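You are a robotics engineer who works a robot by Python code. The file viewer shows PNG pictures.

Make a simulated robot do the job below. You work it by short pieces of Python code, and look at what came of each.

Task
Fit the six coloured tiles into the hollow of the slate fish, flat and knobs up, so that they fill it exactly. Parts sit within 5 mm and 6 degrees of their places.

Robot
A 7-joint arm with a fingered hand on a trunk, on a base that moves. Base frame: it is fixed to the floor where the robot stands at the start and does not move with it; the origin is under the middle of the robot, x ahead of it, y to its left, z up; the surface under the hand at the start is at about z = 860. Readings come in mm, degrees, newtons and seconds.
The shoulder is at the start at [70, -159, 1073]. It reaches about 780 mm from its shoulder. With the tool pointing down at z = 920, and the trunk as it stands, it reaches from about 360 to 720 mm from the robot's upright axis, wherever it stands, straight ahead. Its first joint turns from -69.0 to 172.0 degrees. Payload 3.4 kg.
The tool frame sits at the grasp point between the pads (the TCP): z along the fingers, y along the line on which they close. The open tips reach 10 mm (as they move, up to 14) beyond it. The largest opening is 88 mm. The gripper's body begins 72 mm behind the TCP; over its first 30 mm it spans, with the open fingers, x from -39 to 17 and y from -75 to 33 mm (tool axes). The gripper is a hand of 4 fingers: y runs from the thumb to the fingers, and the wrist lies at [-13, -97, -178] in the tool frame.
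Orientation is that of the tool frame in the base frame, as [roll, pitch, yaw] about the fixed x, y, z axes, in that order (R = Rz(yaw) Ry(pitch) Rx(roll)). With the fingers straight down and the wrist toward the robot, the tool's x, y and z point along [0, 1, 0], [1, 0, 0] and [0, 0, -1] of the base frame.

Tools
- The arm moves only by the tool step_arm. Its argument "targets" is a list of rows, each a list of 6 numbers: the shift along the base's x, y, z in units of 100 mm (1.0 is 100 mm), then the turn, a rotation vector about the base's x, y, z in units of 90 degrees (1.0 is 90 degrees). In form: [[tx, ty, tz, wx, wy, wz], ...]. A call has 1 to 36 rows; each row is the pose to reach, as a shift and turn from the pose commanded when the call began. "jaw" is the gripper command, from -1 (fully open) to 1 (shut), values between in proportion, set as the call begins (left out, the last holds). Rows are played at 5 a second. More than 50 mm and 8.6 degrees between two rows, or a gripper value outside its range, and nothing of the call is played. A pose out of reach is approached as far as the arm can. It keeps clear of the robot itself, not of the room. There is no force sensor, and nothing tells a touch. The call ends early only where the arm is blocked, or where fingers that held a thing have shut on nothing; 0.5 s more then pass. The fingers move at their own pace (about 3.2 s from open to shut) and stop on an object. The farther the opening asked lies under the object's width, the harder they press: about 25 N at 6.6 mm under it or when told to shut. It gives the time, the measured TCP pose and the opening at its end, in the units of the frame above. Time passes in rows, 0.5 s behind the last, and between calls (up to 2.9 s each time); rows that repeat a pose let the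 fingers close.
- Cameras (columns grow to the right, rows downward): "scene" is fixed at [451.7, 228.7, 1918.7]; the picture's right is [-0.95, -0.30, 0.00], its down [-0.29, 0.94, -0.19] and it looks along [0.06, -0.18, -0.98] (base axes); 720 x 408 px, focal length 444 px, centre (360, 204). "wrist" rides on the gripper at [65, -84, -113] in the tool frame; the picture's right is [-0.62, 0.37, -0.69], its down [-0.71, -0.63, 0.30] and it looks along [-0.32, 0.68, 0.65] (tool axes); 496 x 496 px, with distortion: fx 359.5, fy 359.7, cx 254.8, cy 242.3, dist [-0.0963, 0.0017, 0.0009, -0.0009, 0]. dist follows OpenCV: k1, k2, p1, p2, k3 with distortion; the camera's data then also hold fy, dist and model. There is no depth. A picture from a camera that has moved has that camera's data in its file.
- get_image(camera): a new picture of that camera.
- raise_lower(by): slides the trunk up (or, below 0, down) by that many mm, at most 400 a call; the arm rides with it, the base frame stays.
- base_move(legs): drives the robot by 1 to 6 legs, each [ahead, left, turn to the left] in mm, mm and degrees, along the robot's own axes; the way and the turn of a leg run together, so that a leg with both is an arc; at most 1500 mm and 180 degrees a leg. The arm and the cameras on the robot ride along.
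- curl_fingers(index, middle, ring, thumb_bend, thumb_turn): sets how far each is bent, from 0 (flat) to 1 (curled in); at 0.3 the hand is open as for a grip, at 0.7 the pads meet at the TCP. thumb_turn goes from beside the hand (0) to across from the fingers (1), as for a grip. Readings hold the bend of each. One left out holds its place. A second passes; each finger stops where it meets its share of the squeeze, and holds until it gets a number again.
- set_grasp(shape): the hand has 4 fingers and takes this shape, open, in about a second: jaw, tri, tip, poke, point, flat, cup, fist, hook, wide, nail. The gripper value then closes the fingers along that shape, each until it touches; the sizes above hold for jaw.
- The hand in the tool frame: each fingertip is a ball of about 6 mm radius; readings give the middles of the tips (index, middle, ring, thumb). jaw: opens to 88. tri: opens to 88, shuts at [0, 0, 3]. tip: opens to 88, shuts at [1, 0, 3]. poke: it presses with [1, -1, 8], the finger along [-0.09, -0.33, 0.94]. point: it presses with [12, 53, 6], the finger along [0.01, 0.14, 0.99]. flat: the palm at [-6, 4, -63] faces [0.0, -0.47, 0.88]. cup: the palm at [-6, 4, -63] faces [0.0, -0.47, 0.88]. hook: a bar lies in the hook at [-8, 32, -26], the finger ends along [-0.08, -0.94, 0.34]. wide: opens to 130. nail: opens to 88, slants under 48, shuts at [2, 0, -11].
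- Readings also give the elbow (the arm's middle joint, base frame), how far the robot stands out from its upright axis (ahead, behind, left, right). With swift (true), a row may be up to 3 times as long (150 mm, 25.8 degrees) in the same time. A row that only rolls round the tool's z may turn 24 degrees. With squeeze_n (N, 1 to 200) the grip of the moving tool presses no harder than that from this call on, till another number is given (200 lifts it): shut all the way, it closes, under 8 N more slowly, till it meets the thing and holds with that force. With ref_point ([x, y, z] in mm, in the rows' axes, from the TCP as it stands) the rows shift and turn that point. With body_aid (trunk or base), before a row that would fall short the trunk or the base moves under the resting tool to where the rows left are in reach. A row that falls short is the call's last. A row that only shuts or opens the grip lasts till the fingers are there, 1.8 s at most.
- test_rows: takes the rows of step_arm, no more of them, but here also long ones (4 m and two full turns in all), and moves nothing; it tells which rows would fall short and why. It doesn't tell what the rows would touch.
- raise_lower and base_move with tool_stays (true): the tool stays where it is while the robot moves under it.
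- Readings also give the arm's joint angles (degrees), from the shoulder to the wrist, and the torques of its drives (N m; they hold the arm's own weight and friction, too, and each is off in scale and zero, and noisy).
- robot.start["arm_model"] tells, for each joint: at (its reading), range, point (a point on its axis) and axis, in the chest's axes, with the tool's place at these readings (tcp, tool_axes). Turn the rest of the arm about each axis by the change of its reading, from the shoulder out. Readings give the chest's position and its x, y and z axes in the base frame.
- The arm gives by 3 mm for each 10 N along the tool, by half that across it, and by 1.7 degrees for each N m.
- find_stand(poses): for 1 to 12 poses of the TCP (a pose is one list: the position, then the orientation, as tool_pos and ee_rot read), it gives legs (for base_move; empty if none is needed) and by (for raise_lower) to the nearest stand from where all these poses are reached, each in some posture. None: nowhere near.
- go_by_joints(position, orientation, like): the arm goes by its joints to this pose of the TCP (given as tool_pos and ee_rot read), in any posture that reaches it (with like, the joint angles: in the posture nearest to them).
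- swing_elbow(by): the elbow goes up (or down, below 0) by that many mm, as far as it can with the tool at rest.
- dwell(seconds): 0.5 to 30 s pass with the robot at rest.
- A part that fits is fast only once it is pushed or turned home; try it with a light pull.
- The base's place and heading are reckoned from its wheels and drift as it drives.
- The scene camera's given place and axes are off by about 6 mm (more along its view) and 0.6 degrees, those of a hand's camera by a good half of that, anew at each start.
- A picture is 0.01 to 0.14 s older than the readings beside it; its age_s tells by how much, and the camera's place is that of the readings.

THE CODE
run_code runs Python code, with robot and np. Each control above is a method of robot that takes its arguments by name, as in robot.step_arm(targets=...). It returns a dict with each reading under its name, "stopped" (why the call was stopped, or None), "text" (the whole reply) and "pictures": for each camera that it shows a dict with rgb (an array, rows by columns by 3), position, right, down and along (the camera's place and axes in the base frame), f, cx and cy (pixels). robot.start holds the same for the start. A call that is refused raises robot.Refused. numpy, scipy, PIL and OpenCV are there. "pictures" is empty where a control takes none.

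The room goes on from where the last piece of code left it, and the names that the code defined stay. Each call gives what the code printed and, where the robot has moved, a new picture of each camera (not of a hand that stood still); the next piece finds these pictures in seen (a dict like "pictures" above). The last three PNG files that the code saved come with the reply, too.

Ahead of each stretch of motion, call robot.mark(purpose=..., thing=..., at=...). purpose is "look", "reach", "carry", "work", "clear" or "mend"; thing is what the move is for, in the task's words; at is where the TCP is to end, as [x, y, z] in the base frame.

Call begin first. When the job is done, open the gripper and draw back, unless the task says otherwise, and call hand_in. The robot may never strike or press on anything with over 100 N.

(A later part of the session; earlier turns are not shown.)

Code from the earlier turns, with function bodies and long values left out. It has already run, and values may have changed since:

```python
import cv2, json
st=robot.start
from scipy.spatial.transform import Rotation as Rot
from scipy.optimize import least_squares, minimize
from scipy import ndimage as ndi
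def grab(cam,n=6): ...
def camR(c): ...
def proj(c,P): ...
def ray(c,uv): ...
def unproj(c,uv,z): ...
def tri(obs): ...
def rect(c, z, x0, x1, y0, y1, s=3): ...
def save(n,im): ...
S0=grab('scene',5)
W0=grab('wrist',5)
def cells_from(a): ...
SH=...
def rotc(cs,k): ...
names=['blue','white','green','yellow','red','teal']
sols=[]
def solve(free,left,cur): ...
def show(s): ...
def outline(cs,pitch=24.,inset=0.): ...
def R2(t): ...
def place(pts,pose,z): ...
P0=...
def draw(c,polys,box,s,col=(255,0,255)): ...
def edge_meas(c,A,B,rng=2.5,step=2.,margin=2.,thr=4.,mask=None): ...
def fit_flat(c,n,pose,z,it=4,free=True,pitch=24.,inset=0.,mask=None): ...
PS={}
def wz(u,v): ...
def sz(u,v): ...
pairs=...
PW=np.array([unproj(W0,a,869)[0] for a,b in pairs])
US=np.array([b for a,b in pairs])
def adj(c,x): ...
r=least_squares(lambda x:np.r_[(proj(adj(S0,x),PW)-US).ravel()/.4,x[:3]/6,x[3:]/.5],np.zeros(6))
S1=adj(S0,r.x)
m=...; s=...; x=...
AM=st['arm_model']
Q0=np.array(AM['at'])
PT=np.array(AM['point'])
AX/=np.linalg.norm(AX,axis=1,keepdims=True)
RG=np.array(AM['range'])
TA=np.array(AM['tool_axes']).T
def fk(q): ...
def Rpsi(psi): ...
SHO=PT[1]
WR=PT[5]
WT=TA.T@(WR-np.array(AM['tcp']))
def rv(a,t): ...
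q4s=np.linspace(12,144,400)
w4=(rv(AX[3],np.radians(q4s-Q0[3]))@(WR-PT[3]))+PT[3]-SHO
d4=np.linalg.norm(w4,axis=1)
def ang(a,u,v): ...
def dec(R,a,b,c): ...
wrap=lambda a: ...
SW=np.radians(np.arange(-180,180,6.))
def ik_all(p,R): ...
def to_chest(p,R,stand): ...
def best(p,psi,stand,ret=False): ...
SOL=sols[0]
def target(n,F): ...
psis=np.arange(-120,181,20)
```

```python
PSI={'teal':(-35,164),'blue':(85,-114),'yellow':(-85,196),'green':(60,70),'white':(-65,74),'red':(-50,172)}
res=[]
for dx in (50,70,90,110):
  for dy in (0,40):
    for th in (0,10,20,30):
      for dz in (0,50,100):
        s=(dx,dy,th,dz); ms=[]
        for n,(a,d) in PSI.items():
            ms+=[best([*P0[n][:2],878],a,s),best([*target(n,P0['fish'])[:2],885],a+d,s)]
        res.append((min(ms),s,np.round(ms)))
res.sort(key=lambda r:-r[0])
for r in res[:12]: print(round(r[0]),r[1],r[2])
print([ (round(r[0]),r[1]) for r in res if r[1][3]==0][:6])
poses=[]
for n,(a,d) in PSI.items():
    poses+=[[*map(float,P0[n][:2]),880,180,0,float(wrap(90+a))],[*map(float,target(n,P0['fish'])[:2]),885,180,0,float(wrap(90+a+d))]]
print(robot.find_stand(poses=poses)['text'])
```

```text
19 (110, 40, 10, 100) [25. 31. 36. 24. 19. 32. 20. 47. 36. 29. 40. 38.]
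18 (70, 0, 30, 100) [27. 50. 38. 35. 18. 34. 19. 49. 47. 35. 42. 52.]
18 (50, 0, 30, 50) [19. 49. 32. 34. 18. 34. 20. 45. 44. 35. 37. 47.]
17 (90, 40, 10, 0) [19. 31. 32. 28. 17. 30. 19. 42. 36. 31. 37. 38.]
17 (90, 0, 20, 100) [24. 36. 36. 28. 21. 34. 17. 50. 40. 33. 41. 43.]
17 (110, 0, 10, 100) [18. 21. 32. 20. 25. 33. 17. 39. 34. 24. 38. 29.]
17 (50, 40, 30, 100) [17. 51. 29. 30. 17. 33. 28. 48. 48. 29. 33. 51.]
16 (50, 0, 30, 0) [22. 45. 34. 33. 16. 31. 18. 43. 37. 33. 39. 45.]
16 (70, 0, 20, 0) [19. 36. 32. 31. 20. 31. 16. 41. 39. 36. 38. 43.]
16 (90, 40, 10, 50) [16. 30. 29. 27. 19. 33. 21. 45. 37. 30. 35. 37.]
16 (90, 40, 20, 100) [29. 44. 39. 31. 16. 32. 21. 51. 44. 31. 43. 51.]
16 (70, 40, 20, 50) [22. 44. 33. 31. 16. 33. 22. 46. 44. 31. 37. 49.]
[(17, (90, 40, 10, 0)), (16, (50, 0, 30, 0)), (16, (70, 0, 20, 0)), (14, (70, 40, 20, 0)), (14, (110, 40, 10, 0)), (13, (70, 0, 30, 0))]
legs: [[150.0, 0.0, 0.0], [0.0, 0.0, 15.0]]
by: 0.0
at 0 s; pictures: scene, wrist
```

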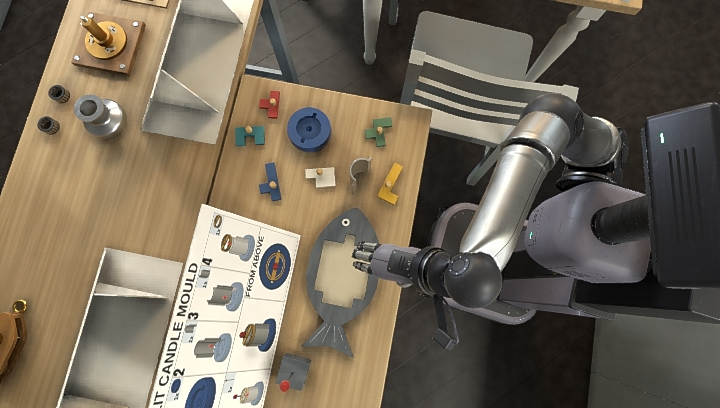

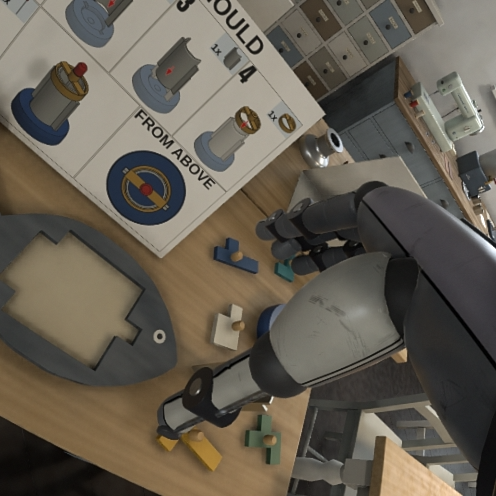

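```python
def emu_rows(way,stand):
    rows=[]
    for (x,y,z,psi) in way:
        pc,Rc,_=to_chest([x,y,z],Rpsi(psi),stand); pc=pc+[1,0,1073.5]
        rows.append([*((pc-np.array(st['tool_pos']))/100),0,0,(psi-stand[2])/90])
    return [[float(v) for v in r] for r in rows]
def tile_way(n):
    a,d=PSI[n]; g=P0[n]; T=target(n,P0['fish'])
    return [(g[0],g[1],990,a),(g[0],g[1],878,a),(g[0],g[1],990,a),((g[0]+T[0])/2,(g[1]+T[1])/2,990,a+d/2),(T[0],T[1],940,a+d),(T[0],T[1],882,a+d),(T[0],T[1],980,a+d)]
for stand in [(80,14,20,0)]:
  for seq in (['teal','blue'],['blue','yellow'],['yellow','green'],['green','white'],['white','red']):
    way=[]
    for n in seq:
        w=tile_way(n)
        if way: way.append(tuple((np.array(way[-1])+np.array(w[0]))/2))
        way+=w
    try: print(stand,seq,robot.test_rows(targets=emu_rows(way,stand))['text'])
    except robot.Refused as e: print(seq,e)
```

```text
(80, 14, 20, 0) ['teal', 'blue'] would fall short: row 5, 6, 7, 8, 9, 10, 11, 12 (row 5: joint 7 at its end (1 is at the shoulder); short by 188.0 mm and 65.0 degrees; another posture of the arm reaches the last pose; with body_aid the robot looks for a place from which the rows are in reach)
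fingertips at the last pose, as now bent (base frame): [[480.0, -37.0, 979.0], [470.0, -47.0, 978.0], [459.0, -56.0, 981.0], [411.0, 35.0, 980.0]]
(80, 14, 20, 0) ['blue', 'yellow'] would fall short: row 1, 2, 3, 4, 13, 14, 15 (row 1: joint 7 at its end (1 is at the shoulder); short by 148.0 mm and 22.0 degrees; another posture of the arm reaches the last pose; with body_aid the robot looks for a place from which the rows are in reach)
fingertips at the last pose, as now bent (base frame): [[403.0, 104.0, 979.0], [417.0, 105.0, 978.0], [431.0, 106.0, 981.0], [410.0, 5.0, 980.0]]
(80, 14, 20, 0) ['yellow', 'green'] would fall short: row 5, 6, 7, 8, 9, 10, 11, 12, 13, 14, 15 (row 5: joint 7 at its end (1 is at the shoulder); short by 26.0 mm and 21.0 degrees; another posture of the arm reaches the last pose; with body_aid the robot looks for a place from which the rows are in reach)
fingertips at the last pose, as now bent (base frame): [[451.0, 59.0, 979.0], [464.0, 65.0, 978.0], [477.0, 69.0, 981.0], [490.0, -32.0, 980.0]]
(80, 14, 20, 0) ['green', 'white'] would fall short: row 1, 2, 3, 4, 5, 6, 7, 8 (row 1: joint 7 at its end (1 is at the shoulder); short by 77.0 mm and 6.0 degrees; another posture of the arm reaches the last pose; with body_aid the robot looks for a place from which the rows are in reach)
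fingertips at the last pose, as now bent (base frame): [[510.0, 63.0, 979.0], [508.0, 49.0, 978.0], [506.0, 35.0, 981.0], [412.0, 77.0, 980.0]]
(80, 14, 20, 0) ['white', 'red'] would fall short: row 13, 14, 15 (row 13: joint 7 at its end (1 is at the shoulder); short by 164.0 mm and 62.0 degrees; another posture of the arm reaches the last pose; with body_aid the robot looks for a place from which the rows are in reach)
fingertips at the last pose, as now bent (base frame): [[493.0, 102.0, 979.0], [506.0, 106.0, 978.0], [520.0, 109.0, 981.0], [518.0, 7.0, 980.0]]
at 0 s; pictures: scene, wrist
```

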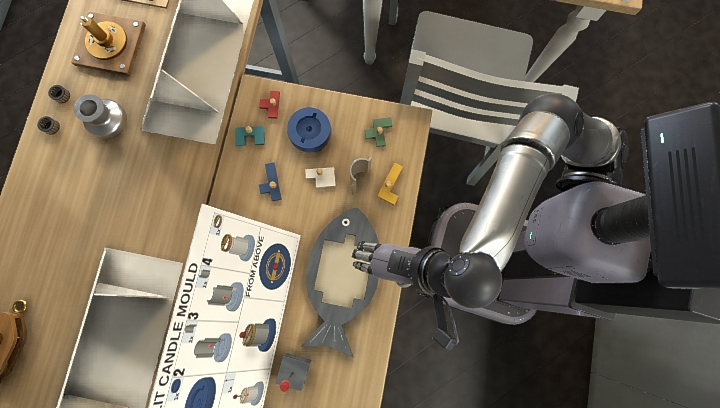

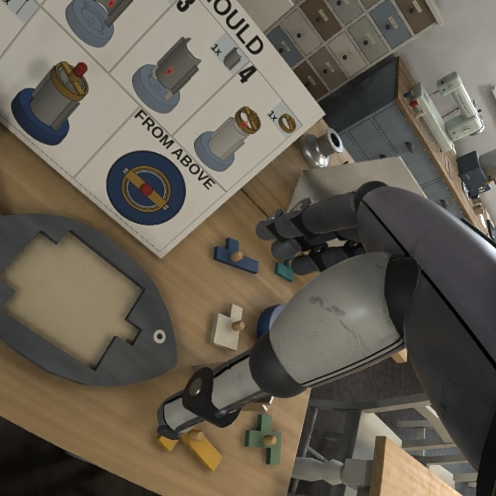

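```python
def configs(p,psi,stand,sign):
    pc,Rc,Rz=to_chest(p,Rpsi(psi),stand); r=ik_all(pc,Rc)
    if r is None: return None
    Q,el=r; elw=el@Rz.T+[stand[0],stand[1],1073.5+stand[3]]
    m=np.minimum(Q-RG[:,0],RG[:,1]-Q); m[:,3]=np.minimum(m[:,3],Q[:,3]-20); m=m.min(1)
    k=(elw[:,2]>1020)&(Q[:,5]*sign>0)&(Q[:,1]<90)&(Q[:,1]>-90)&(m>-5)
    if not k.any(): return None
    return Q[k],elw[k],m[k]
stand=(80,14,20,0)
for n,kind in (('teal','p'),('teal','g'),('green','g')):
  p=[*(target(n,P0['fish'])[:2] if kind=='p' else P0[n][:2]),882]
  for sign in (1,-1):
    print(n,kind,sign)
    for psi in range(-180,181,30):
        c=configs(p,psi,stand,sign)
        if c is None: continue
        i=np.argmax(c[2]); print('  ',psi,round(c[2][i]),np.round(c[0][i]),np.round(c[1][i]),(c[2]>3).sum())
```

```text
teal p 1
   -180 15 [ 93.  -7.  77.  39. 137. 100.  66.] [ 436.   41. 1084.] 12
   -90 -1 [ 99. -24.  64.  36. 110. 115. -15.] [ 380.  103. 1099.] 0
   -60 7 [104. -16.  67.  61.  98. 107. -30.] [ 404.   74. 1127.] 4
   -30 15 [107.  -8.  70.  81.  84.  97. -45.] [ 427.   39. 1143.] 10
   0 26 [107.   3.  72.  96.  71.  86. -65.] [ 450.   -5. 1146.] 15
   30 38 [ 99.  15.  79. 105.  59.  74. -92.] [ 473.  -59. 1112.] 17
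   60 39 [ 113.   18.   63.  105.   73.   41. -120.] [ 462.  -80. 1170.] 18
   90 18 [ 136.   -5.   28.   97. -142.   19.   97.] [ 385.   -2. 1255.] 7
   120 40 [ 96.  19.  79.  82. 124.  54. 132.] [ 478.  -79. 1097.] 15
   150 32 [ 89.   9.  89.  63. 126.  80. 101.] [ 468.  -29. 1067.] 12
   180 15 [ 93.  -7.  77.  39. 137. 100.  66.] [ 436.   41. 1084.] 12
teal p -1
   -180 15 [  93.   -7.   77.   39.  -43. -100. -114.] [ 436.   41. 1084.] 18
   -90 -1 [  99.  -24.   64.   36.  -70. -115.  165.] [ 380.  103. 1099.] 0
   -60 7 [ 104.  -16.   67.   61.  -82. -107.  150.] [ 404.   74. 1127.] 4
   -30 15 [107.  -8.  70.  81. -96. -97. 135.] [ 427.   39. 1143.] 10
   0 26 [ 107.    3.   72.   96. -109.  -86.  115.] [ 450.   -5. 1146.] 15
   30 38 [  99.   15.   79.  105. -121.  -74.   88.] [ 473.  -59. 1112.] 17
   60 39 [ 113.   18.   63.  105. -107.  -41.   60.] [ 462.  -80. 1170.] 18
   90 47 [ 96.  25.  81.  97. -87. -46.   3.] [ 480. -106. 1095.] 18
   120 43 [ 87.  20.  91.  82. -68. -61. -44.] [ 479.  -82. 1062.] 19
   150 32 [ 89.   9.  89.  63. -54. -80. -79.] [ 468.  -29. 1067.] 18
   180 15 [  93.   -7.   77.   39.  -43. -100. -114.] [ 436.   41. 1084.] 18
teal g 1
   -30 31 [ 115.   12.    4.   51.  131.   43. -110.] [ 464.  -74. 1163.] 35
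   0 37 [ 109.   38.   48.   59.   93.   44. -135.] [ 466. -180. 1130.] 33
   30 30 [ 112.    8.  -27.   50. -121.   41.  120.] [ 466.  -72. 1154.] 26
teal g -1
   -30 31 [115.   9.  -1.  51. -41. -41.  67.] [ 462.  -64. 1164.] 40
   0 39 [119.  17.   1.  59. -26. -25.  23.] [ 460. -102. 1181.] 38
   30 30 [112.   8. -27.  50.  59. -41. -60.] [ 466.  -72. 1154.] 40
green g 1
   -180 25 [142.  54.  16. 100. 139.  90.  34.] [ 395. -274. 1193.] 16
   -150 27 [143.  42.  13. 105. 133.  88.  12.] [ 403. -232. 1225.] 13
   -120 25 [145.  41.  15. 115. 118.  87.  -3.] [ 399. -227. 1235.] 14
   -90 18 [152.  -2.  -8. 126. 135.  45. -39.] [ 344.  -52. 1308.] 17
   -60 6 [156. -13. -14. 138. 116.  21. -46.] [ 311.  -12. 1312.] 19
   30 4 [133. -18. -54. 140. -70.  69.  48.] [ 376.   22. 1247.] 9
   60 15 [137.  -6. -52. 129. -92.  72.  31.] [ 391.  -36. 1266.] 13
   90 27 [ 142.    5.  -44.  117. -118.   70.   24.] [ 391.  -91. 1279.] 17
   120 27 [ 136.    4.  -41.  107. -133.   79.   11.] [ 407.  -77. 1260.] 15
   150 25 [140.  73.  28. 101. 135.  90.  64.] [ 365. -331. 1131.] 21
   180 25 [142.  54.  16. 100. 139.  90.  34.] [ 395. -274. 1193.] 16
green g -1
   -180 25 [ 142.   54.   16.  100.  -41.  -90. -146.] [ 395. -274. 1193.] 19
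   -150 18 [140.  -1. -19. 105.  -4. -70. 154.] [ 389.  -48. 1271.] 15
   -120 23 [146.  -0. -11. 115. -25. -60. 148.] [ 369.  -55. 1291.] 10
   -90 18 [152.  -2.  -8. 126. -45. -45. 141.] [ 344.  -52. 1308.] 17
   -60 6 [156. -13. -14. 138. -64. -21. 134.] [ 311.  -12. 1312.] 19
   30 4 [ 133.  -18.  -54.  140.  110.  -69. -132.] [ 376.   22. 1247.] 9
   60 15 [ 137.   -6.  -52.  129.   88.  -72. -149.] [ 391.  -36. 1266.] 13
   90 21 [ 149.   13.  -39.  117.   53.  -61. -151.] [ 376. -134. 1292.] 17
   120 19 [ 151.   24.  -27.  107.   22.  -65. -149.] [ 379. -182. 1279.] 12
   150 25 [ 140.   73.   28.  101.  -45.  -90. -116.] [ 365. -331. 1131.] 23
   180 25 [ 142.   54.   16.  100.  -41.  -90. -146.] [ 395. -274. 1193.] 19
at 0 s; pictures: none, as the robot has not moved
```

```python
def path_margin(n,a,d,stand,sign=-1,N=16):
    g=P0[n]; T=target(n,P0['fish']); prev=None
    for i,t in enumerate(np.linspace(0,1,N)):
        z=880+min(110,400*min(t,1-t))
        c=configs([*(g[:2]*(1-t)+T[:2]*t),z],a+d*t,stand,sign)
        if c is None: return -99
        Q,_,m=c
        if prev is not None:
            ok=np.abs(Q[:,None]-prev[0][None]).max(2)<40
            m=np.minimum(m,np.where(ok,prev[1][None],-99).max(1))
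        prev=(Q,m)
    return int(prev[1].max())
aa=np.arange(-120,151,15); print('         ',aa)
for stand in [(0,0,0,0),(80,14,20,0),(100,20,22,0)]:
    print(stand)
    for n,d in [('green',70),('yellow',196),('yellow',-164),('white',74),('blue',-114),('teal',164),('red',172)]:
        print('%6s%4d'%(n,d),np.array([path_margin(n,a,d,stand) for a in aa]))
```

```text
[-120 -105  -90  -75  -60  -45  -30  -15    0   15   30   45   60   75   90  105  120  135  150]
(0, 0, 0, 0)
 green  70 [-99   3  10  16  21  25  28  27  26  26  20   8 -99 -99 -99 -99 -99 -99 -99]
yellow 196 [  7  10  16  20  12   0 -99 -99 -99 -99 -99 -99 -99 -99 -99 -99 -99 -99 -99]
yellow-164 [ -1 -99 -99 -99 -99 -99 -99 -99 -99 -99 -99 -99 -99 -99 -99 -99   0   6  11]
 white  74 [-99 -99 -99   0  14  18  21  23  22  19  13   0 -99 -99 -99 -99 -99 -99 -99]
  blue-114 [-99 -99 -99 -99 -99 -99 -99 -99 -99 -99 -99 -99 -99 -99 -99 -99 -99 -99 -99]
  teal 164 [-99 -99 -99 -99 -99 -99 -99 -99 -99 -99 -99 -99 -99 -99 -99 -99 -99 -99 -99]
   red 172 [-99 -99 -99 -99 -99 -99 -99 -99 -99 -99 -99 -99 -99 -99 -99 -99 -99 -99 -99]
(80, 14, 20, 0)
 green  70 [ 13  14  15  11   5   1 -99 -99 -99  -2   1   5   8  11  13  16  16  16  11]
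yellow 196 [ 10   8   5   3   0 -99 -99 -99 -99 -99 -99 -99 -99   0 -99 -99 -99 -99  -4]
yellow-164 [ 16   9   2 -99 -99 -99 -99 -99 -99 -99 -99 -99 -99 -99 -99   0   2   4   7]
 white  74 [17 22 26 27 28 28 26 24 23 24 26 30 36 41 33 25 18 11  6]
  blue-114 [-99 -99 -99 -99 -99 -99 -99  -2   1   6  10  15  19  25  28  16 -99 -99 -99]
  teal 164 [-99 -99 -99 -99 -99  19  31  32  25  16   4 -99 -99 -99 -99 -99 -99 -99 -99]
   red 172 [-99 -99 -99  22  36  45  38  29  18   0 -99 -99 -99 -99 -99 -99 -99 -99 -99]
(100, 20, 22, 0)
 green  70 [  8  10  10   5   0 -99 -99 -99 -99 -99 -99   2   6   8  11  13  13  12  16]
yellow 196 [  5   3   0 -99 -99 -99 -99 -99 -99 -99 -99 -99 -99 -99  -3 -99 -99 -99  -3]
yellow-164 [ 14  12   5  -3 -99 -99 -99 -99 -99 -99 -99 -99 -99 -99 -99 -99 -99 -99   1]
 white  74 [18 22 24 25 25 22 20 18 17 17 20 24 29 36 38 30 23 16 11]
  blue-114 [-99 -99 -99 -99 -99 -99  -4  -2   2   5  10  13  17  22  22  18  14 -99 -99]
  teal 164 [-99 -99 -99 -99  22  35  43  38  31  23  16   8   4 -99 -99 -99 -99 -99 -99]
   red 172 [-99 -99  22  33  35  39  43  36  27  18  11   7   3  -2 -99 -99 -99 -99 -99]
at 0 s; pictures: none, as the robot has not moved
```

```python
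c=configs([510,-137,1020],-10,(0,0,0,0),-1)
for q,e,m in zip(*c): print(np.round(q),np.round(e),round(m))
i=np.argmax(c[2]); qg=c[0][i]
CAMT=np.array([65,-84,-113.])
for t in np.linspace(0,1,11):
    p,R,pts=fk(Q0+(qg-Q0)*t); o=np.array([0,0,1073.5]); print(round(t,1),np.round(p+o),np.round(p+R@CAMT+o),np.round(pts[3]+o),np.round(pts[5]+o))
```

```text
[166. -26. -12. 112.  49. -27. -26.] [ 158.  -41. 1313.] -3
[167. -21.  -9. 112.  38. -23. -18.] [ 156.  -62. 1323.] 2
[168. -16.  -5. 112.  25. -21.  -7.] [ 155.  -84. 1331.] 2
[168. -11.  -2. 112.   8. -19.   7.] [ 155. -107. 1337.] 2
[168.  -6.   1. 112.  -9. -19.  22.] [ 155. -130. 1340.] 2
[168.  -1.   4. 112. -25. -21.  35.] [ 157. -153. 1341.] 2
[167.   4.   8. 112. -39. -24.  46.] [ 159. -176. 1340.] 3
[166.   9.  11. 112. -50. -27.  54.] [ 162. -199. 1336.] 4
[165.  14.  14. 112. -58. -31.  60.] [ 166. -221. 1331.] 5
[164.  19.  18. 112. -65. -35.  65.] [ 170. -242. 1323.] 6
[162.  24.  22. 112. -71. -40.  68.] [ 175. -262. 1313.] 8
[160.  29.  26. 112. -76. -44.  70.] [ 181. -281. 1301.] 10
[157.  33.  31. 112. -81. -49.  71.] [ 188. -299. 1287.] 13
[153.  37.  36. 112. -85. -54.  72.] [ 194. -315. 1272.] 17
[149.  41.  42. 112. -88. -59.  72.] [ 202. -329. 1255.] 21
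[144.  45.  48. 112. -92. -64.  72.] [ 209. -341. 1236.] 26
[139.  48.  55. 112. -95. -69.  72.] [ 217. -351. 1217.] 31
[132.  51.  64. 112. -98. -74.  71.] [ 225. -359. 1196.] 32
[ 124.   52.   73.  112. -102.  -78.   70.] [ 233. -364. 1175.] 32
[ 116.   54.   83.  112. -105.  -83.   69.] [ 241. -367. 1154.] 32
[ 107.   54.   93.  112. -108.  -88.   68.] [ 249. -367. 1132.] 27
[  99.   53.  103.  112. -112.  -92.   66.] [ 257. -366. 1110.] 23
[  91.   52.  112.  112. -115.  -97.   64.] [ 264. -361. 1088.] 18
[  84.   49.  121.  112. -119. -101.   62.] [ 271. -355. 1067.] 14
[  78.   46.  129.  112. -123. -105.   59.] [ 278. -346. 1047.] 10
[  72.   43.  136.  112. -128. -109.   56.] [ 284. -335. 1028.] 6
0.0 [ 412.  198. 1192.] [ 328.  263. 1305.] [ 241.  -86. 1284.] [ 315.  186. 1370.]
0.1 [ 495.  201. 1249.] [ 378.  244. 1341.] [ 249. -114. 1286.] [ 337.  154. 1366.]
0.2 [ 539.  200. 1317.] [ 396.  215. 1374.] [ 255. -144. 1284.] [ 357.  122. 1359.]
0.3 [ 542.  202. 1367.] [ 390.  182. 1386.] [ 260. -173. 1281.] [ 376.   88. 1349.]
0.4 [ 520.  205. 1378.] [ 376.  146. 1376.] [ 262. -202. 1274.] [ 392.   54. 1335.]
0.5 [ 491.  201. 1344.] [ 366.  109. 1349.] [ 261. -231. 1266.] [ 404.   20. 1318.]
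0.6 [ 472.  179. 1275.] [ 365.   74. 1313.] [ 259. -260. 1256.] [ 414.  -14. 1298.]
0.7 [ 468.  131. 1191.] [ 371.   43. 1273.] [ 254. -287. 1243.] [ 420.  -46. 1275.]
0.8 [ 479.   57. 1110.] [ 386.   15. 1227.] [ 247. -313. 1229.] [ 421.  -77. 1251.]
0.9 [ 495.  -36. 1051.] [ 409.  -16. 1178.] [ 237. -337. 1213.] [ 419. -106. 1225.]
1.0 [ 510. -137. 1020.] [ 438.  -58. 1133.] [ 225. -359. 1196.] [ 412. -133. 1198.]
at 0 s; pictures: none, as the robot has not moved
```

```python
def pr(r):
    global last
    last=r
    print('stopped',r['stopped'],'| t',r['time_s'],'pos',r['tool_pos'],'rot',r['ee_rot'],'w',r['gripper_width'])
    print('  q',r['joint angles'],'elbow',r['elbow'],'chest',r['chest position'],'base',r['robot x, y, heading'])
    print('  tips',r['fingertips'],'bend',r['bend'],'tq',r['joint torques'])
robot.mark(purpose='reach',thing='green tile',at=[513,-137,880])
r=robot.set_grasp(shape='tri'); pr(r)
r=robot.go_by_joints(position=[510,-137,1020],orientation=[180,0,80],like=[144,45,48,112,-92,-64,72]); pr(r); print(r['text'])
```

```text
stopped None | t 0.9 pos [413.3, 197.2, 1190.4] rot [180.0, -0.1, 90.0] w 86.5
  q [141.0, -9.2, 89.2, 63.7, 103.7, 93.3, -106.7] elbow [241.6, -83.8, 1285.7] chest [1.2, 0.0, 1073.5] base [0.9, 3.0, -0.2]
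  tips [[6.4, 48.5, 2.7], [-6.9, 50.1, 2.0], [-21.5, -6.8, -42.7], [-0.2, -50.9, 1.3]] bend [0.31, 0.3, 0.93, 0.3, 0.97] tq [7.34, 5.25, 2.93, -3.62, -0.54, -0.03, 0.14]
stopped None | t 6.0 pos [510.8, -137.1, 1018.9] rot [179.8, 0.0, 79.9] w 86.5
  q [144.3, 45.0, 48.8, 112.7, -92.0, -64.4, 72.3] elbow [211.2, -340.8, 1233.5] chest [1.5, -1.6, 1071.8] base [0.9, 3.0, -0.2]
  tips [[6.4, 48.5, 2.7], [-6.9, 50.1, 2.0], [-21.1, -6.2, -46.3], [-0.2, -50.9, 1.3]] bend [0.31, 0.3, 0.95, 0.3, 0.97] tq [8.2, -2.99, 4.83, -2.65, -0.42, 0.26, 0.2]
time_s: 6.0
tool_pos: [510.8, -137.1, 1018.9]
ee_rot: [179.8, 0.0, 79.9]
gripper_width: 86.5
shape: tri
bend: [0.31, 0.3, 0.95, 0.3, 0.97]
fingertips: [[6.4, 48.5, 2.7], [-6.9, 50.1, 2.0], [-21.1, -6.2, -46.3], [-0.2, -50.9, 1.3]]
joint angles: [144.3, 45.0, 48.8, 112.7, -92.0, -64.4, 72.3]
joint torques: [8.2, -2.99, 4.83, -2.65, -0.42, 0.26, 0.2]
elbow: [211.2, -340.8, 1233.5]
trunk travel left (down, up): [-696.0, 144.0]
robot x, y, heading: [0.9, 3.0, -0.2]
stands out: [573.0, 225.0, 225.0, 418.0]
chest position: [1.5, -1.6, 1071.8]
chest axes: [[1.0, 0.0, -0.0005], [0.0, 1.0, 0.0011], [0.0005, -0.0011, 1.0]]
at 6 s; pictures: scene, wrist
```

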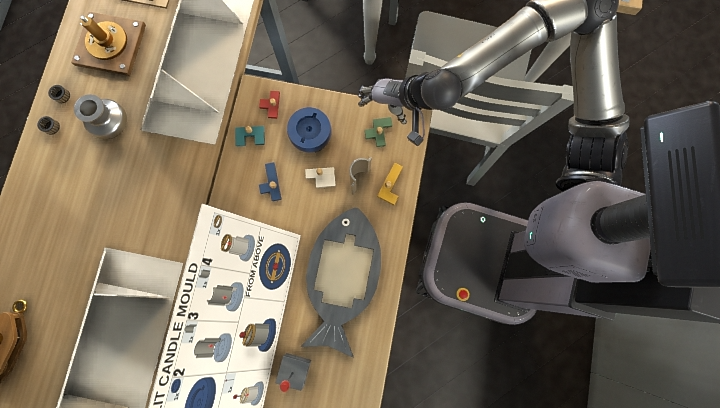

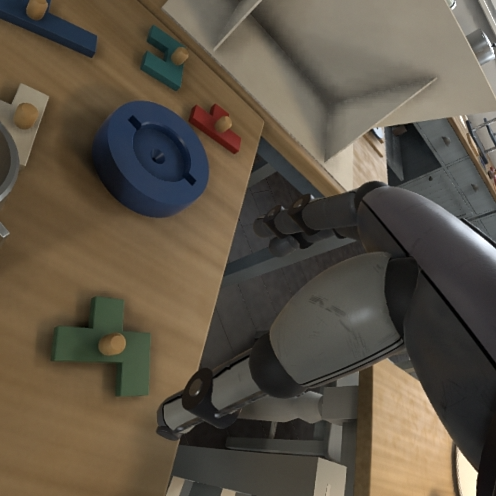

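```python
W1=grab('wrist',5); S2=grab('scene',5)
print({k:v for k,v in W1.items() if k!='rgb'})
def prism(n,pose,z0,z1,inset=.4,pitch=24.):
    o=outline(SH[n],pitch,inset); return [place(o,pose,z0),place(o,pose,z1)]
save('a.png',draw(W1,[],(35,280,175,415),8))
save('b.png',draw(W1,sum([prism(n,P0[n],860,869) for n in names],[]),(0,0,300,450),3))
```

```text
{'position': array([ 437.6,  -59.3, 1130.7]), 'right': array([ 0.25, -0.68,  0.69]), 'down': array([-0.74, -0.59, -0.31]), 'along': array([ 0.62, -0.44, -0.65]), 'f': 359.5, 'cx': 254.8, 'cy': 242.3, 'fy': 359.7, 'dist': array([-0.1,  0. ,  0. , -0. ,  0. ]), 'model': 'radial', 'age_s': 0.041}
at 6 s; pictures: a.png, b.png
```

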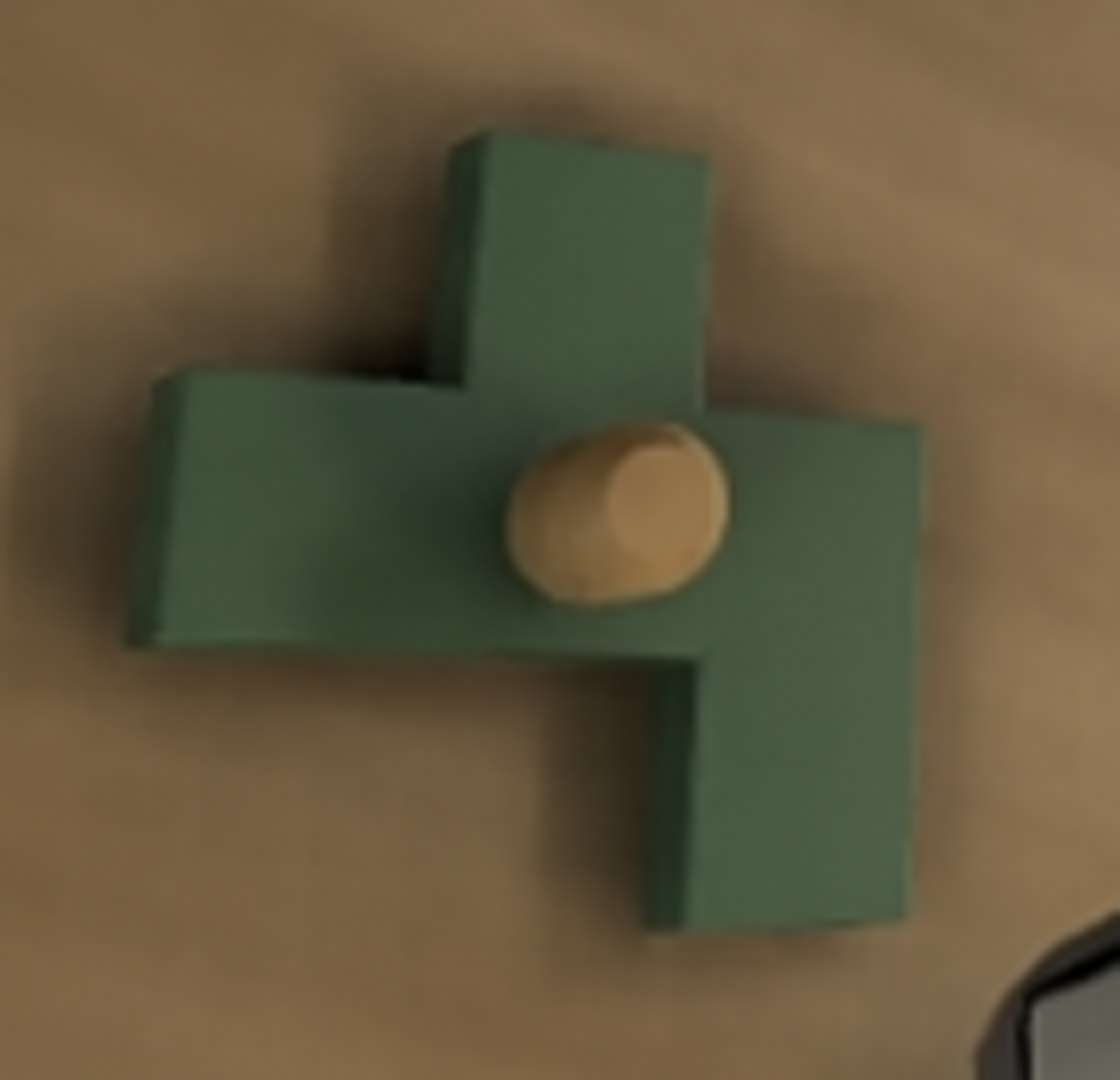

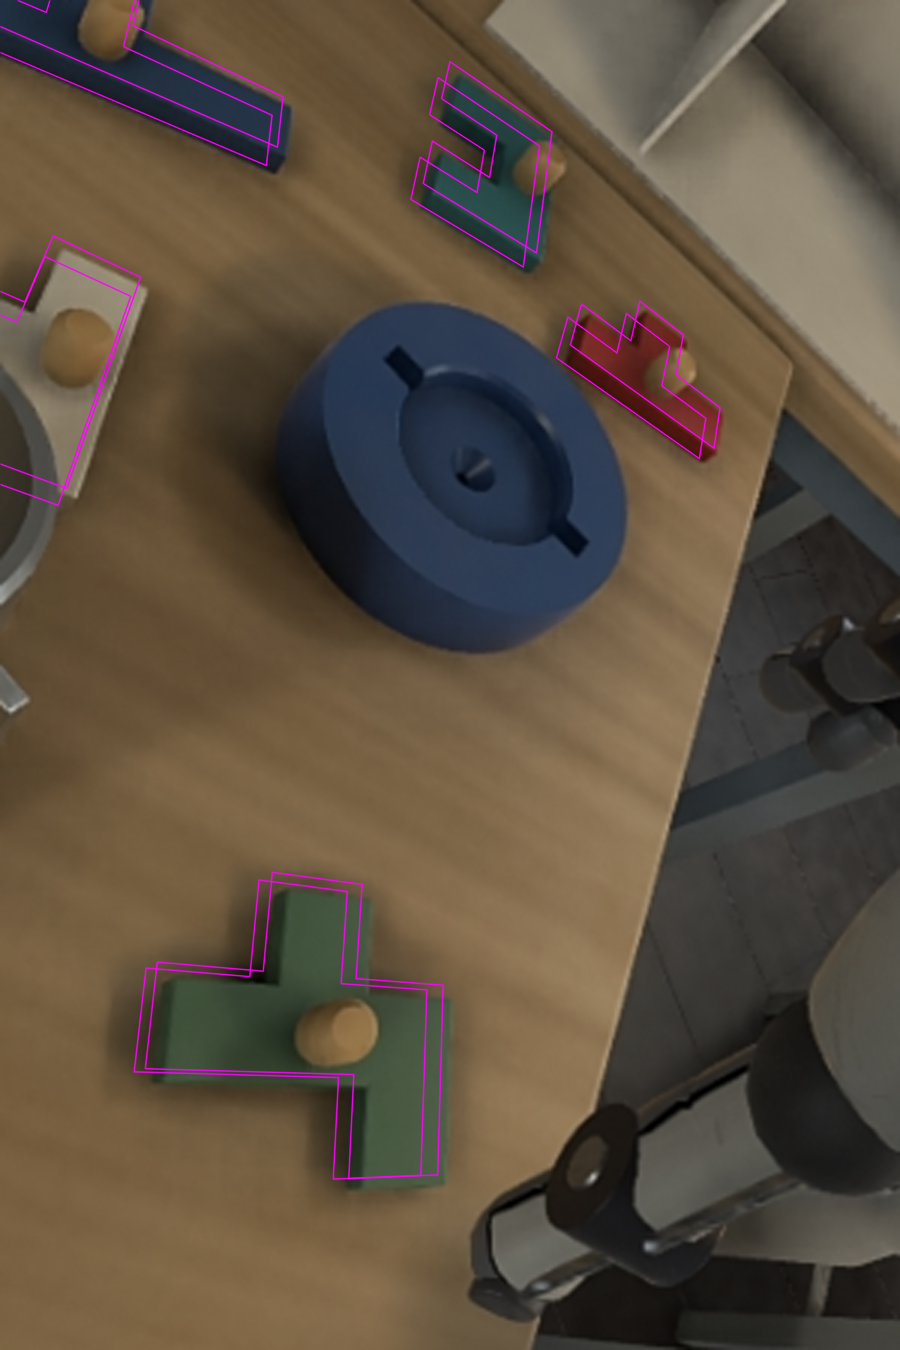

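```python
PAR={}
def par(k,v,sig,mean=None):
    v=np.atleast_1d(np.array(v,float)); PAR[k]=[v.copy(),v.copy() if mean is None else np.array(mean,float),np.broadcast_to(np.array(sig,float),v.shape).copy()]
par('he',np.zeros(6),[3,3,3,.35,.35,.35]); par('sc',[-1.9,6.17,2.09,.48,.41,.05],[6,6,9,.6,.6,.6],np.zeros(6))
par('zt',860,6); par('pitch',24,.3); par('tile',[8,.5],[2,.5]); par('hol',[3,8,.3],[3,3,.7]); par('knob',[7.5,16,5.],[1,4,1])
INST={}
def add_inst(k,shape,pose,lev):
    INST[k]=(shape,lev)
    if lev=='free': par(k,pose,[50,50,50,50,5,5])
    else: par(k,pose[:3],[50,50,50])
for n in names: add_inst(n,n,P0[n],'table')
add_inst('fish','fish',P0['fish'],'table')
VIEW={}
def add_view(k,c,insts,mask=None,w=1.,sig=(.25,.04)):
    VIEW[k]=dict(c=c,insts=list(insts),mask=mask,w=w,M={})
    if 'dist' in c: par('v_'+k,np.zeros(6),[sig[0]]*3+[sig[1]]*3)
def vals(): return {k:v[0] for k,v in PAR.items()}
def he_cam(c,V):
    M=camR(c); h=V['he']; return adj(c,np.r_[M.T@h[:3],M.T@h[3:]])
def vcam(k,V=None):
    V=V or vals(); c=VIEW[k]['c']
    if 'dist' not in c: return adj(c,V['sc'])
    q=adj(he_cam(c,V),V['v_'+k])
    if 'frame' in VIEW[k]:
        f=V[VIEW[k]['frame']]; R=Rot.from_rotvec(np.radians(f[3:])).as_matrix(); C=np.array([500,200,870.])
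        q=adj(q,np.r_[R@(q['position']-C)+C+f[:3]-q['position'],f[3:]])
    return q
def inst_T(k,V):
    sh,lev=INST[k]; p=V[k]; R=np.eye(3); R[:2,:2]=R2(p[2])
    if lev=='free': return Rot.from_rotvec(np.radians([p[4],p[5],0])).as_matrix()@R,np.array([p[0],p[1],p[3]])
    return R,np.array([p[0],p[1],V['zt'][0]+(V['hol'][0] if lev=='floor' else 0)])
OL={n:(outline(SH[n],1,0),outline(SH[n],0,1)) for n in SH}
def geom(sh,V):
    if sh=='fish': return OL[sh][0]*V['pitch'][0]-OL[sh][1]*V['hol'][2],V['hol'][0],V['hol'][1]
    return OL[sh][0]*V['pitch'][0]+OL[sh][1]*V['tile'][1],0.,V['tile'][0]
def local_pts(sh,V,I,T,L):
    o,z0,z1=geom(sh,V); xy=o[I]*(1-T[:,None])+o[(I+1)%len(o)]*T[:,None]; z=np.where(L==0,z0,z1)
    k=L>=2
    if k.any():
        rr=np.where(L[k]==2,V['knob'][0],V['knob'][2]); xy[k]=np.c_[rr*np.cos(T[k]),rr*np.sin(T[k])]; z[L==3]=z1+V['knob'][1]
    return np.c_[xy,z]
def world_pts(k,V,I,T,L):
    R,t=inst_T(k,V); return local_pts(INST[k][0],V,I,T,L)@R.T+t
def inpoly(o,p):
    ins=np.zeros(p.shape[:-1],bool)
    for a,b in zip(o,np.roll(o,-1,0)):
        if abs(a[0]-b[0])<1e-6: ins^=((a[1]>p[...,1])!=(b[1]>p[...,1]))&(p[...,0]<a[0])
    return ins
def hidden(P,C,insts,V,isknob):
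    d=C-P; d/=np.linalg.norm(d,axis=1,keepdims=True); s=np.r_[np.arange(.3,12,.4),np.arange(12,110,1.)]
    X=P[:,None]+d[:,None]*s[None,:,None]; h=np.zeros(len(P),bool)
    for k in insts:
        R,t=inst_T(k,V); Y=(X-t)@R; sh=INST[k][0]; o,z0,z1=geom(sh,V)
        if sh=='fish': h|=(~inpoly(o,Y)&(Y[...,2]<z1)&(np.abs(Y[...,0])<110)&(np.abs(Y[...,1])<75)).any(1)
        else:
            h|=(inpoly(o,Y)&(Y[...,2]<z1)&(Y[...,2]>z0)).any(1)
            h|=((np.hypot(Y[...,0],Y[...,1])<V['knob'][0]+np.where(isknob,-.02,1.)[:,None])&(Y[...,2]>z1)&(Y[...,2]<z1+V['knob'][1])).any(1)
    return h
def samples(vk,k,V,step=2.):
    c=vcam(vk,V); sh=INST[k][0]; o,z0,z1=geom(sh,V); R,t=inst_T(k,V)
    mmpx=np.linalg.norm(c['position']-t)/c['f']; I=[];T=[];L=[]
    for i in range(len(o)):
        ln=np.linalg.norm(o[(i+1)%len(o)]-o[i]); mg=min(.3,2.5*mmpx/ln); n=max(2,int(ln*(1-2*mg)/mmpx/step))
        for l in (0,1): I+=[i]*n; T+=list(np.linspace(mg,1-mg,n)); L+=[l]*n
    if sh!='fish' and mmpx<.9:
        for l in (2,3): I+=[0]*24; T+=list(np.arange(24)*np.pi/12); L+=[l]*24
    I,T,L=np.array(I),np.array(T),np.array(L)
    P=world_pts(k,V,I,T,L); uv=proj(c,P); d=proj(c,world_pts(k,V,I,T+1e-3,L))-uv; d/=np.linalg.norm(d,axis=1,keepdims=True); N=np.c_[-d[:,1],d[:,0]]
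    P2=world_pts(k,V,I,T,np.where(L<2,1-L,L)); sep=np.abs(((proj(c,P2)-uv)*N).sum(1))
    occ=VIEW[vk]['insts']+VIEW[vk].get('occ',[])
    hid=hidden(P,c['position'],occ,V,L>=2); sep=np.where(hidden(P2,c['position'],occ,V,L>=2)|(L>=2),99,sep)
    H,W=c['rgb'].shape[:2]; Xc=(P-c['position'])@camR(c).T
    ok=~hid&(uv[:,0]>5)&(uv[:,0]<W-6)&(uv[:,1]>5)&(uv[:,1]<H-6)&(Xc[:,2]>0)&(np.hypot(Xc[:,0],Xc[:,1])<1.25*Xc[:,2])
    m=VIEW[vk]['mask']
    if m is not None: ok&=~m[np.clip(uv[:,1],0,H-1).astype(int),np.clip(uv[:,0],0,W-1).astype(int)]
    return I[ok],T[ok],L[ok],uv[ok],N[ok],sep[ok]
def measure(vk,rng=2.,only=None,thr=3.,near=.5):
    V=vals(); v=VIEW[vk]; c=v['c']
    if 'coef' not in c: c['coef']=[ndi.spline_filter(c['rgb'][...,k].astype(float)) for k in range(3)]
    for k in v['insts']:
        if only and k not in only: continue
        I,T,L,uv,N,sep=samples(vk,k,V,2. if 'dist' in c else 1.)
        ok=(sep>2.8)|((L==0)&((sep<.7)|('dist' not in c))); I,T,L,uv,N,sep=[a[ok] for a in (I,T,L,uv,N,sep)]
        if len(I)==0: v['M'].pop(k,None); continue
        sep=np.where(sep<=2.8,99,sep)
        ss=np.arange(-rng-1,rng+1.01,.125); D=np.c_[N[:,1],-N[:,0]]
        pts=uv[:,None,None]+ss[None,:,None,None]*N[:,None,None]+np.array([-1,-.33,.33,1])[None,None,:,None]*D[:,None,None]
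        prf=np.stack([ndi.map_coordinates(c['coef'][j],[pts[...,1],pts[...,0]],prefilter=False,mode='mirror').mean(2) for j in range(3)],-1)
        g=np.linalg.norm(prf[:,8:]-prf[:,:-8],axis=2); s2=ss[4:-4]
        pk=np.zeros(g.shape,bool); pk[:,1:-1]=(g[:,1:-1]>=g[:,:-2])&(g[:,1:-1]>g[:,2:])&(g[:,1:-1]>thr)
        lim=np.minimum(rng,sep*.5)[:,None]
        sc_=np.where(pk&(np.abs(s2)[None]<=lim),g*np.exp(-near*(s2[None]/lim)**2),0); j=sc_.argmax(1); ok=sc_.max(1)>0; j=np.clip(j,1,len(s2)-2); a=np.arange(len(j))
        den=g[a,j-1]-2*g[a,j]+g[a,j+1]; off=s2[j]+.0625*(g[a,j-1]-g[a,j+1])/np.minimum(den,-1e-9)
        wt=np.clip(g[a,j]/12,.3,1)*np.where(L==0,.6,1)*np.where(L>=2,.6,1)
        v['M'][k]=[x[ok] for x in (I,T,L,uv+off[:,None]*N,N,wt)]
def resid(V,views):
    out=[]
    for vk in views:
        c=vcam(vk,V); v=VIEW[vk]
        for k,(I,T,L,U,N,wt) in v['M'].items():
            if len(I)==0: continue
            e=((proj(c,world_pts(k,V,I,T,L))-U)*N).sum(1)/.3
            out.append(np.sign(e)*np.sqrt(2*np.log1p(e*e/(2*ROB**2)))*ROB*wt*v['w']*.4)
    return np.concatenate(out)
ROB=1.
def adjust(keys,views,verbose=False):
    sz_=[len(PAR[k][0]) for k in keys]; ix=np.cumsum([0]+sz_); V0=vals()
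    x0=np.concatenate([PAR[k][0] for k in keys]); mu=np.concatenate([PAR[k][1] for k in keys]); sg=np.concatenate([PAR[k][2] for k in keys])
    def f(dx):
        x=x0+dx; V=dict(V0)
        for k,a,b in zip(keys,ix,ix[1:]): V[k]=x[a:b]
        return np.r_[resid(V,views),(x-mu)/sg]
    r=least_squares(f,np.zeros(len(x0)),method='lm',max_nfev=25*len(x0),xtol=1e-5,ftol=1e-5,diff_step=None)
    x=x0+r.x; sd=np.sqrt(np.diag(np.linalg.inv(r.jac.T@r.jac)))
    for k,a,b in zip(keys,ix,ix[1:]):
        PAR[k][0]=x[a:b]
        if verbose: print('%10s'%k,x[a:b],'+-',sd[a:b])
def stats(views):
    V=vals()
    for vk in views:
        c=vcam(vk,V); print(vk,{k:(len(I),round(float(np.median(np.abs(((proj(c,world_pts(k,V,I,T,L))-U)*N).sum(1)))),2)) for k,(I,T,L,U,N,wt) in VIEW[vk]['M'].items() if len(I)})
def overlay(vk,box=(0,0,496,496),s=2,extra=[]):
    V=vals(); c=vcam(vk,V); im=draw(c,extra,box,s,(0,255,255))
    for k in VIEW[vk]['insts']:
        I,T,L,uv,N,sep=samples(vk,k,V,3.)
        for p,l in zip((uv-box[:2]+.5)*s-.5,L): cv2.circle(im,tuple(np.round(p*16).astype(int)),16,(255,0,255) if l else (255,255,0),-1,cv2.LINE_AA,4)
    return im
def pmask(*polys):
    m=np.zeros((496,496),np.uint8)
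    for p in polys: cv2.fillPoly(m,[np.array(p,np.int32)],1)
    return m>0
M_open=pmask([(150,410),(175,385),(190,360),(245,345),(265,310),(285,280),(290,262),(262,250),(250,222),(290,195),(370,175),(496,200),(496,496),(400,400),(270,410),(230,435),(160,445)])
add_view('S',S2,names+['fish'],w=.6); add_view('W0',W0,['fish','blue','white','green','yellow'],M_open)
add_view('W1',W1,['green','blue','white','red','teal'],M_open|pmask([(0,110),(25,140),(25,200),(0,240)]))
# seed from hand-picked corners
def g8(u,v): return np.array([(u+.5)/8-.5+35,(v+.5)/8-.5+280])
o=geom('green',vals())[0]; 
cg=[g8(492,132),g8(710,155),g8(922,427),g8(912,917),g8(686,932),g8(158,644),g8(190,365)]
uvp=proj(W1,place(o,P0['green'],868))+[3,4]; idx=[np.argmin(np.linalg.norm(uvp-p,axis=1)) for p in cg]
r=least_squares(lambda x:np.r_[(proj(adj(W1,np.r_[x,0,0,0]),place(o[idx],P0['green'],868))-cg).ravel(),x*.3],np.zeros(3)); print(r.x,r.fun)
PAR['v_W1'][0][:3]=r.x
ROB=3.
for rng in (3,2.5):
    for vk in VIEW: measure(vk,rng)
    adjust(list(PAR),list(VIEW))
ROB=1.
for rng in (2,1.5):
    for vk in VIEW: measure(vk,rng)
    adjust(list(PAR),list(VIEW),rng==1.5)
stats(VIEW)
save('a.png',overlay('W1',(0,0,300,450),3)); save('b.png',overlay('W0',(0,210,310,490),4))
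```

```text
[0.12 5.63 2.52] [-1.06 -0.38  0.68  0.42  0.72 -0.69  0.4   0.12 -0.   -0.34 -0.21  0.15 -0.56  0.36  0.04  1.69  0.76]
        he [ 0.77  0.43  0.57 -0.12  0.06 -0.05] +- [2.7  2.75 2.66 0.09 0.12 0.12]
        sc [-1.3   5.25  9.53  0.43  0.41 -0.11] +- [4.82 5.05 3.74 0.28 0.28 0.16]
        zt [855.64] +- [2.71]
     pitch [24.02] +- [0.09]
      tile [9.09 0.58] +- [0.21 0.08]
       hol [ 2.73 10.89  0.16] +- [2.89 2.3  0.37]
      knob [ 6.62 20.27  5.48] +- [0.34 0.67 0.24]
      blue [719.75  66.   -60.21] +- [3.33 3.2  0.34]
     white [622.61   0.64 -68.21] +- [3.13 3.03 0.29]
     green [ 512.95 -144.36 -154.99] +- [2.94 2.86 0.24]
    yellow [ 452.97  -19.57 -100.45] +- [2.95 2.84 0.79]
       red [ 790.82 -135.58  -76.23] +- [3.5  3.31 0.52]
      teal [ 824.63  -49.58 -158.88] +- [3.56 3.36 0.67]
      fish [494.93 208.15 -83.92] +- [3.1  2.91 0.22]
      v_W0 [-0.01 -0.   -0.07 -0.    0.02  0.01] +- [0.25 0.25 0.25 0.04 0.04 0.04]
      v_W1 [ 0.01 -0.01  0.07 -0.   -0.02 -0.02] +- [0.25 0.25 0.25 0.04 0.04 0.04]
S {'blue': (70, 0.09), 'white': (57, 0.21), 'green': (55, 0.34), 'yellow': (82, 0.13), 'red': (46, 0.15), 'teal': (59, 0.24), 'fish': (172, 0.12)}
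W0 {'fish': (79, 0.11), 'blue': (38, 0.18), 'white': (50, 0.12), 'green': (63, 0.18), 'yellow': (18, 0.05)}
W1 {'green': (189, 0.29), 'blue': (93, 0.11), 'white': (56, 0.08), 'red': (99, 0.08), 'teal': (99, 0.1)}
at 6 s; pictures: a.png, b.png
```

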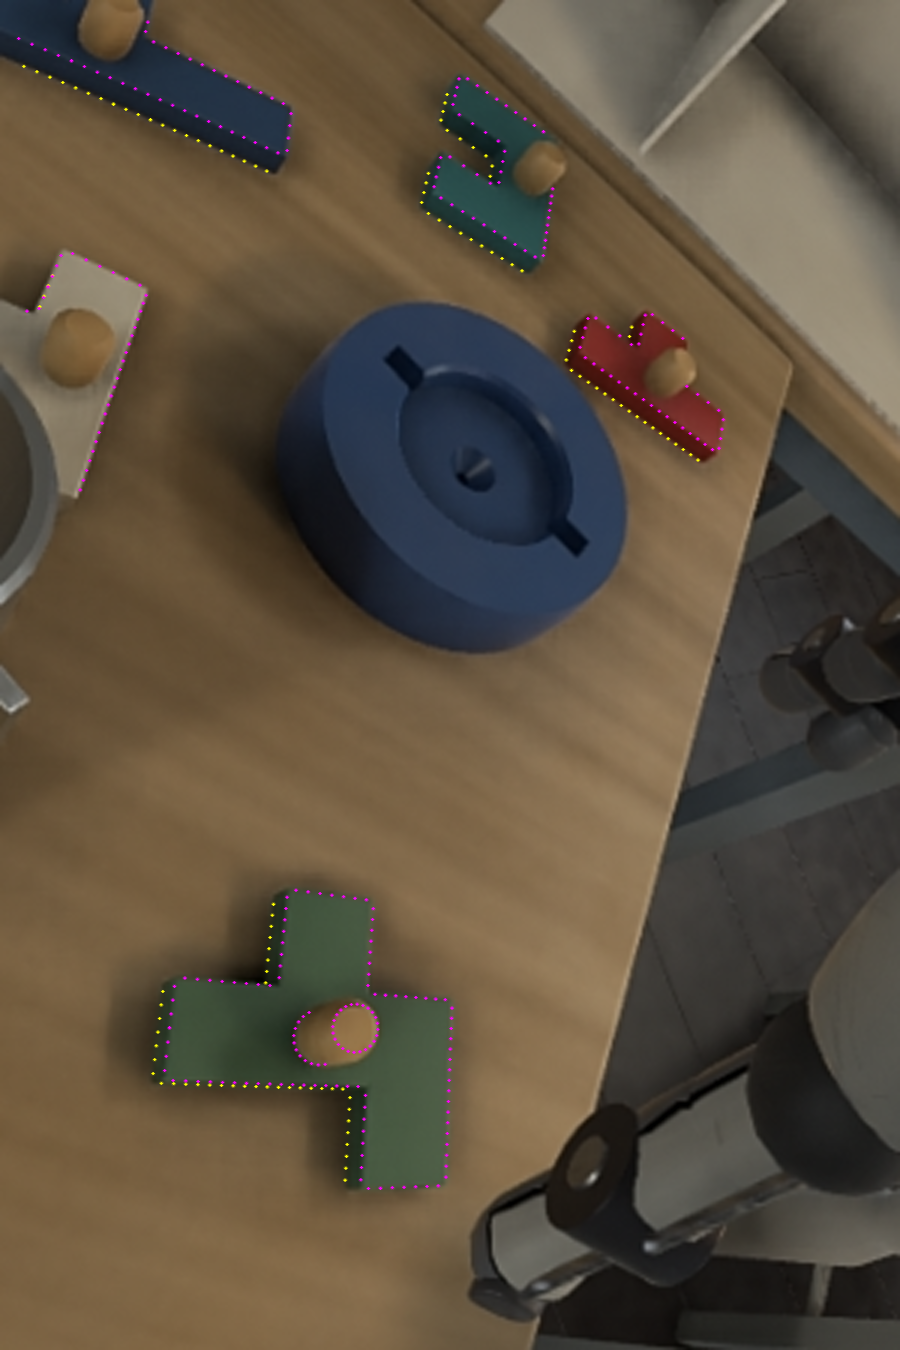

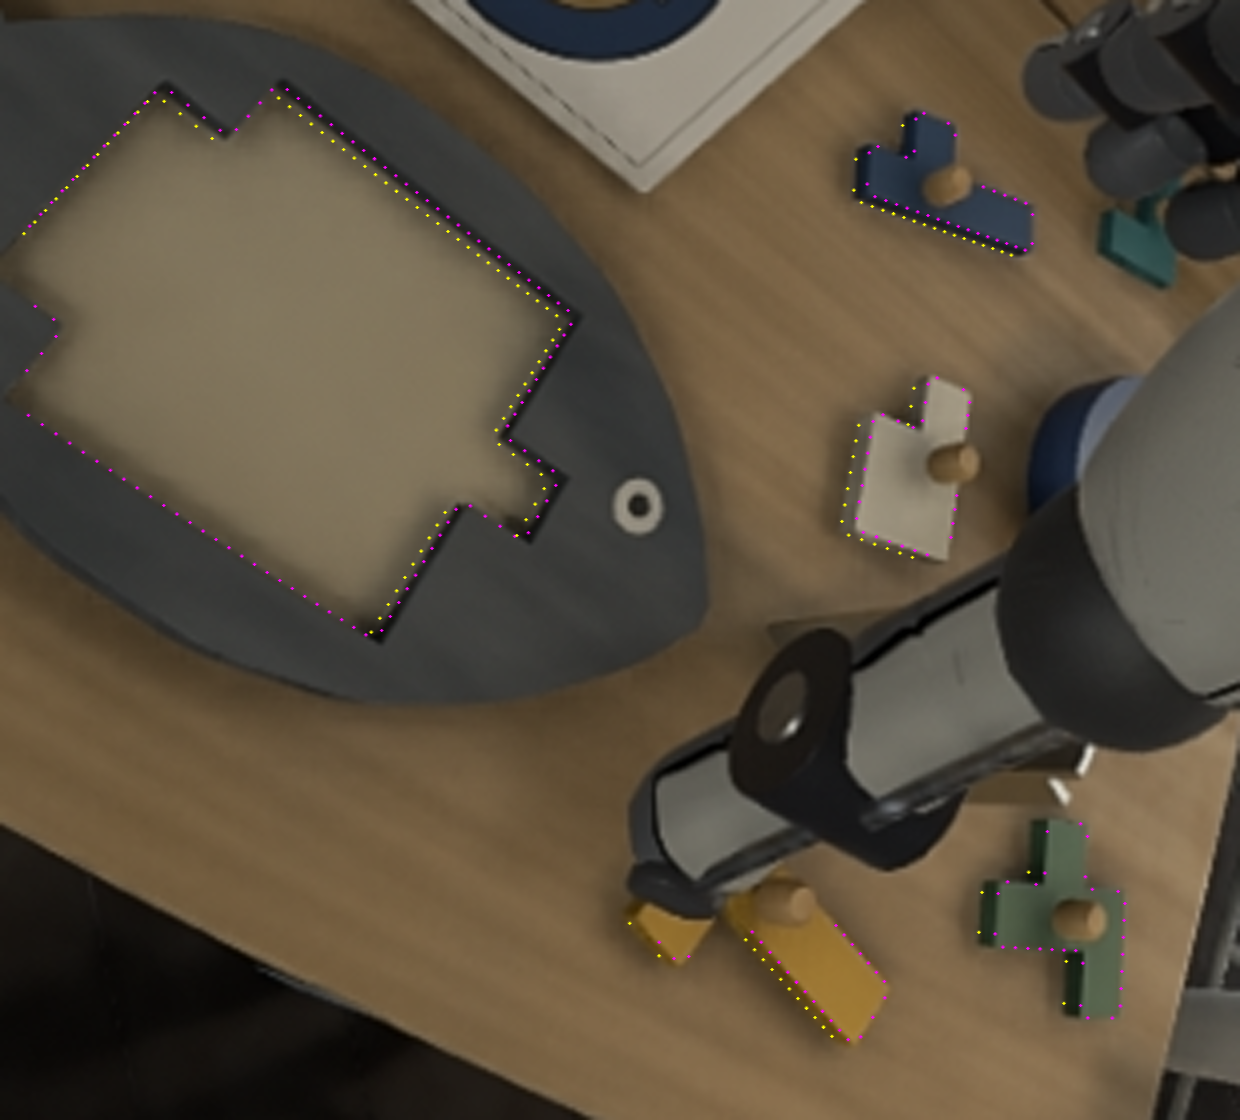

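```python
def toolT(r): return Rot.from_euler('xyz',r['ee_rot'],degrees=True).as_matrix(),np.array(r['tool_pos'])
def tip_circles(c,r,rad=6.):
    R,t=toolT(r); out=[]
    for p in r['fingertips']:
        P=R@np.array(p)+t; d=P-c['position']; d/=np.linalg.norm(d); a=np.cross(d,[0,0,1.]); a/=np.linalg.norm(a); b=np.cross(d,a); th=np.linspace(0,2*np.pi,40)
        out.append(P+rad*(np.outer(np.cos(th),a)+np.outer(np.sin(th),b)))
    return out
c=vcam('W1'); R,t=toolT(last); print((W1['position']-t)@R, (camR(W1)@R).round(4).tolist())
R,t=toolT(st); print((W0['position']-t)@R, (camR(W0)@R).round(4).tolist())
def bright(c,g=.6): q=dict(c); q['rgb']=255*(np.clip(c['rgb'],0,255)/255)**g; return q
save('a.png',np.hstack([draw(bright(c),tip_circles(c,last),(240,190,320,280),8),draw(bright(c),tip_circles(c,last),(140,370,220,460),8)]))
c=vcam('W0'); save('b.png',np.hstack([draw(bright(c),tip_circles(c,st),(240,195,320,285),8),draw(bright(c),tip_circles(c,st),(140,370,220,460),8)]))
```

```text
[  63.76  -85.32 -112.1 ] [[-0.62, 0.3717, -0.6909], [-0.716, -0.6281, 0.3047], [-0.3207, 0.6837, 0.6556]]
[  65.4   -85.5  -112.89] [[-0.6204, 0.3686, -0.6923], [-0.7146, -0.6293, 0.3053], [-0.3231, 0.6842, 0.6538]]
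at 6 s; pictures: a.png, b.png
```

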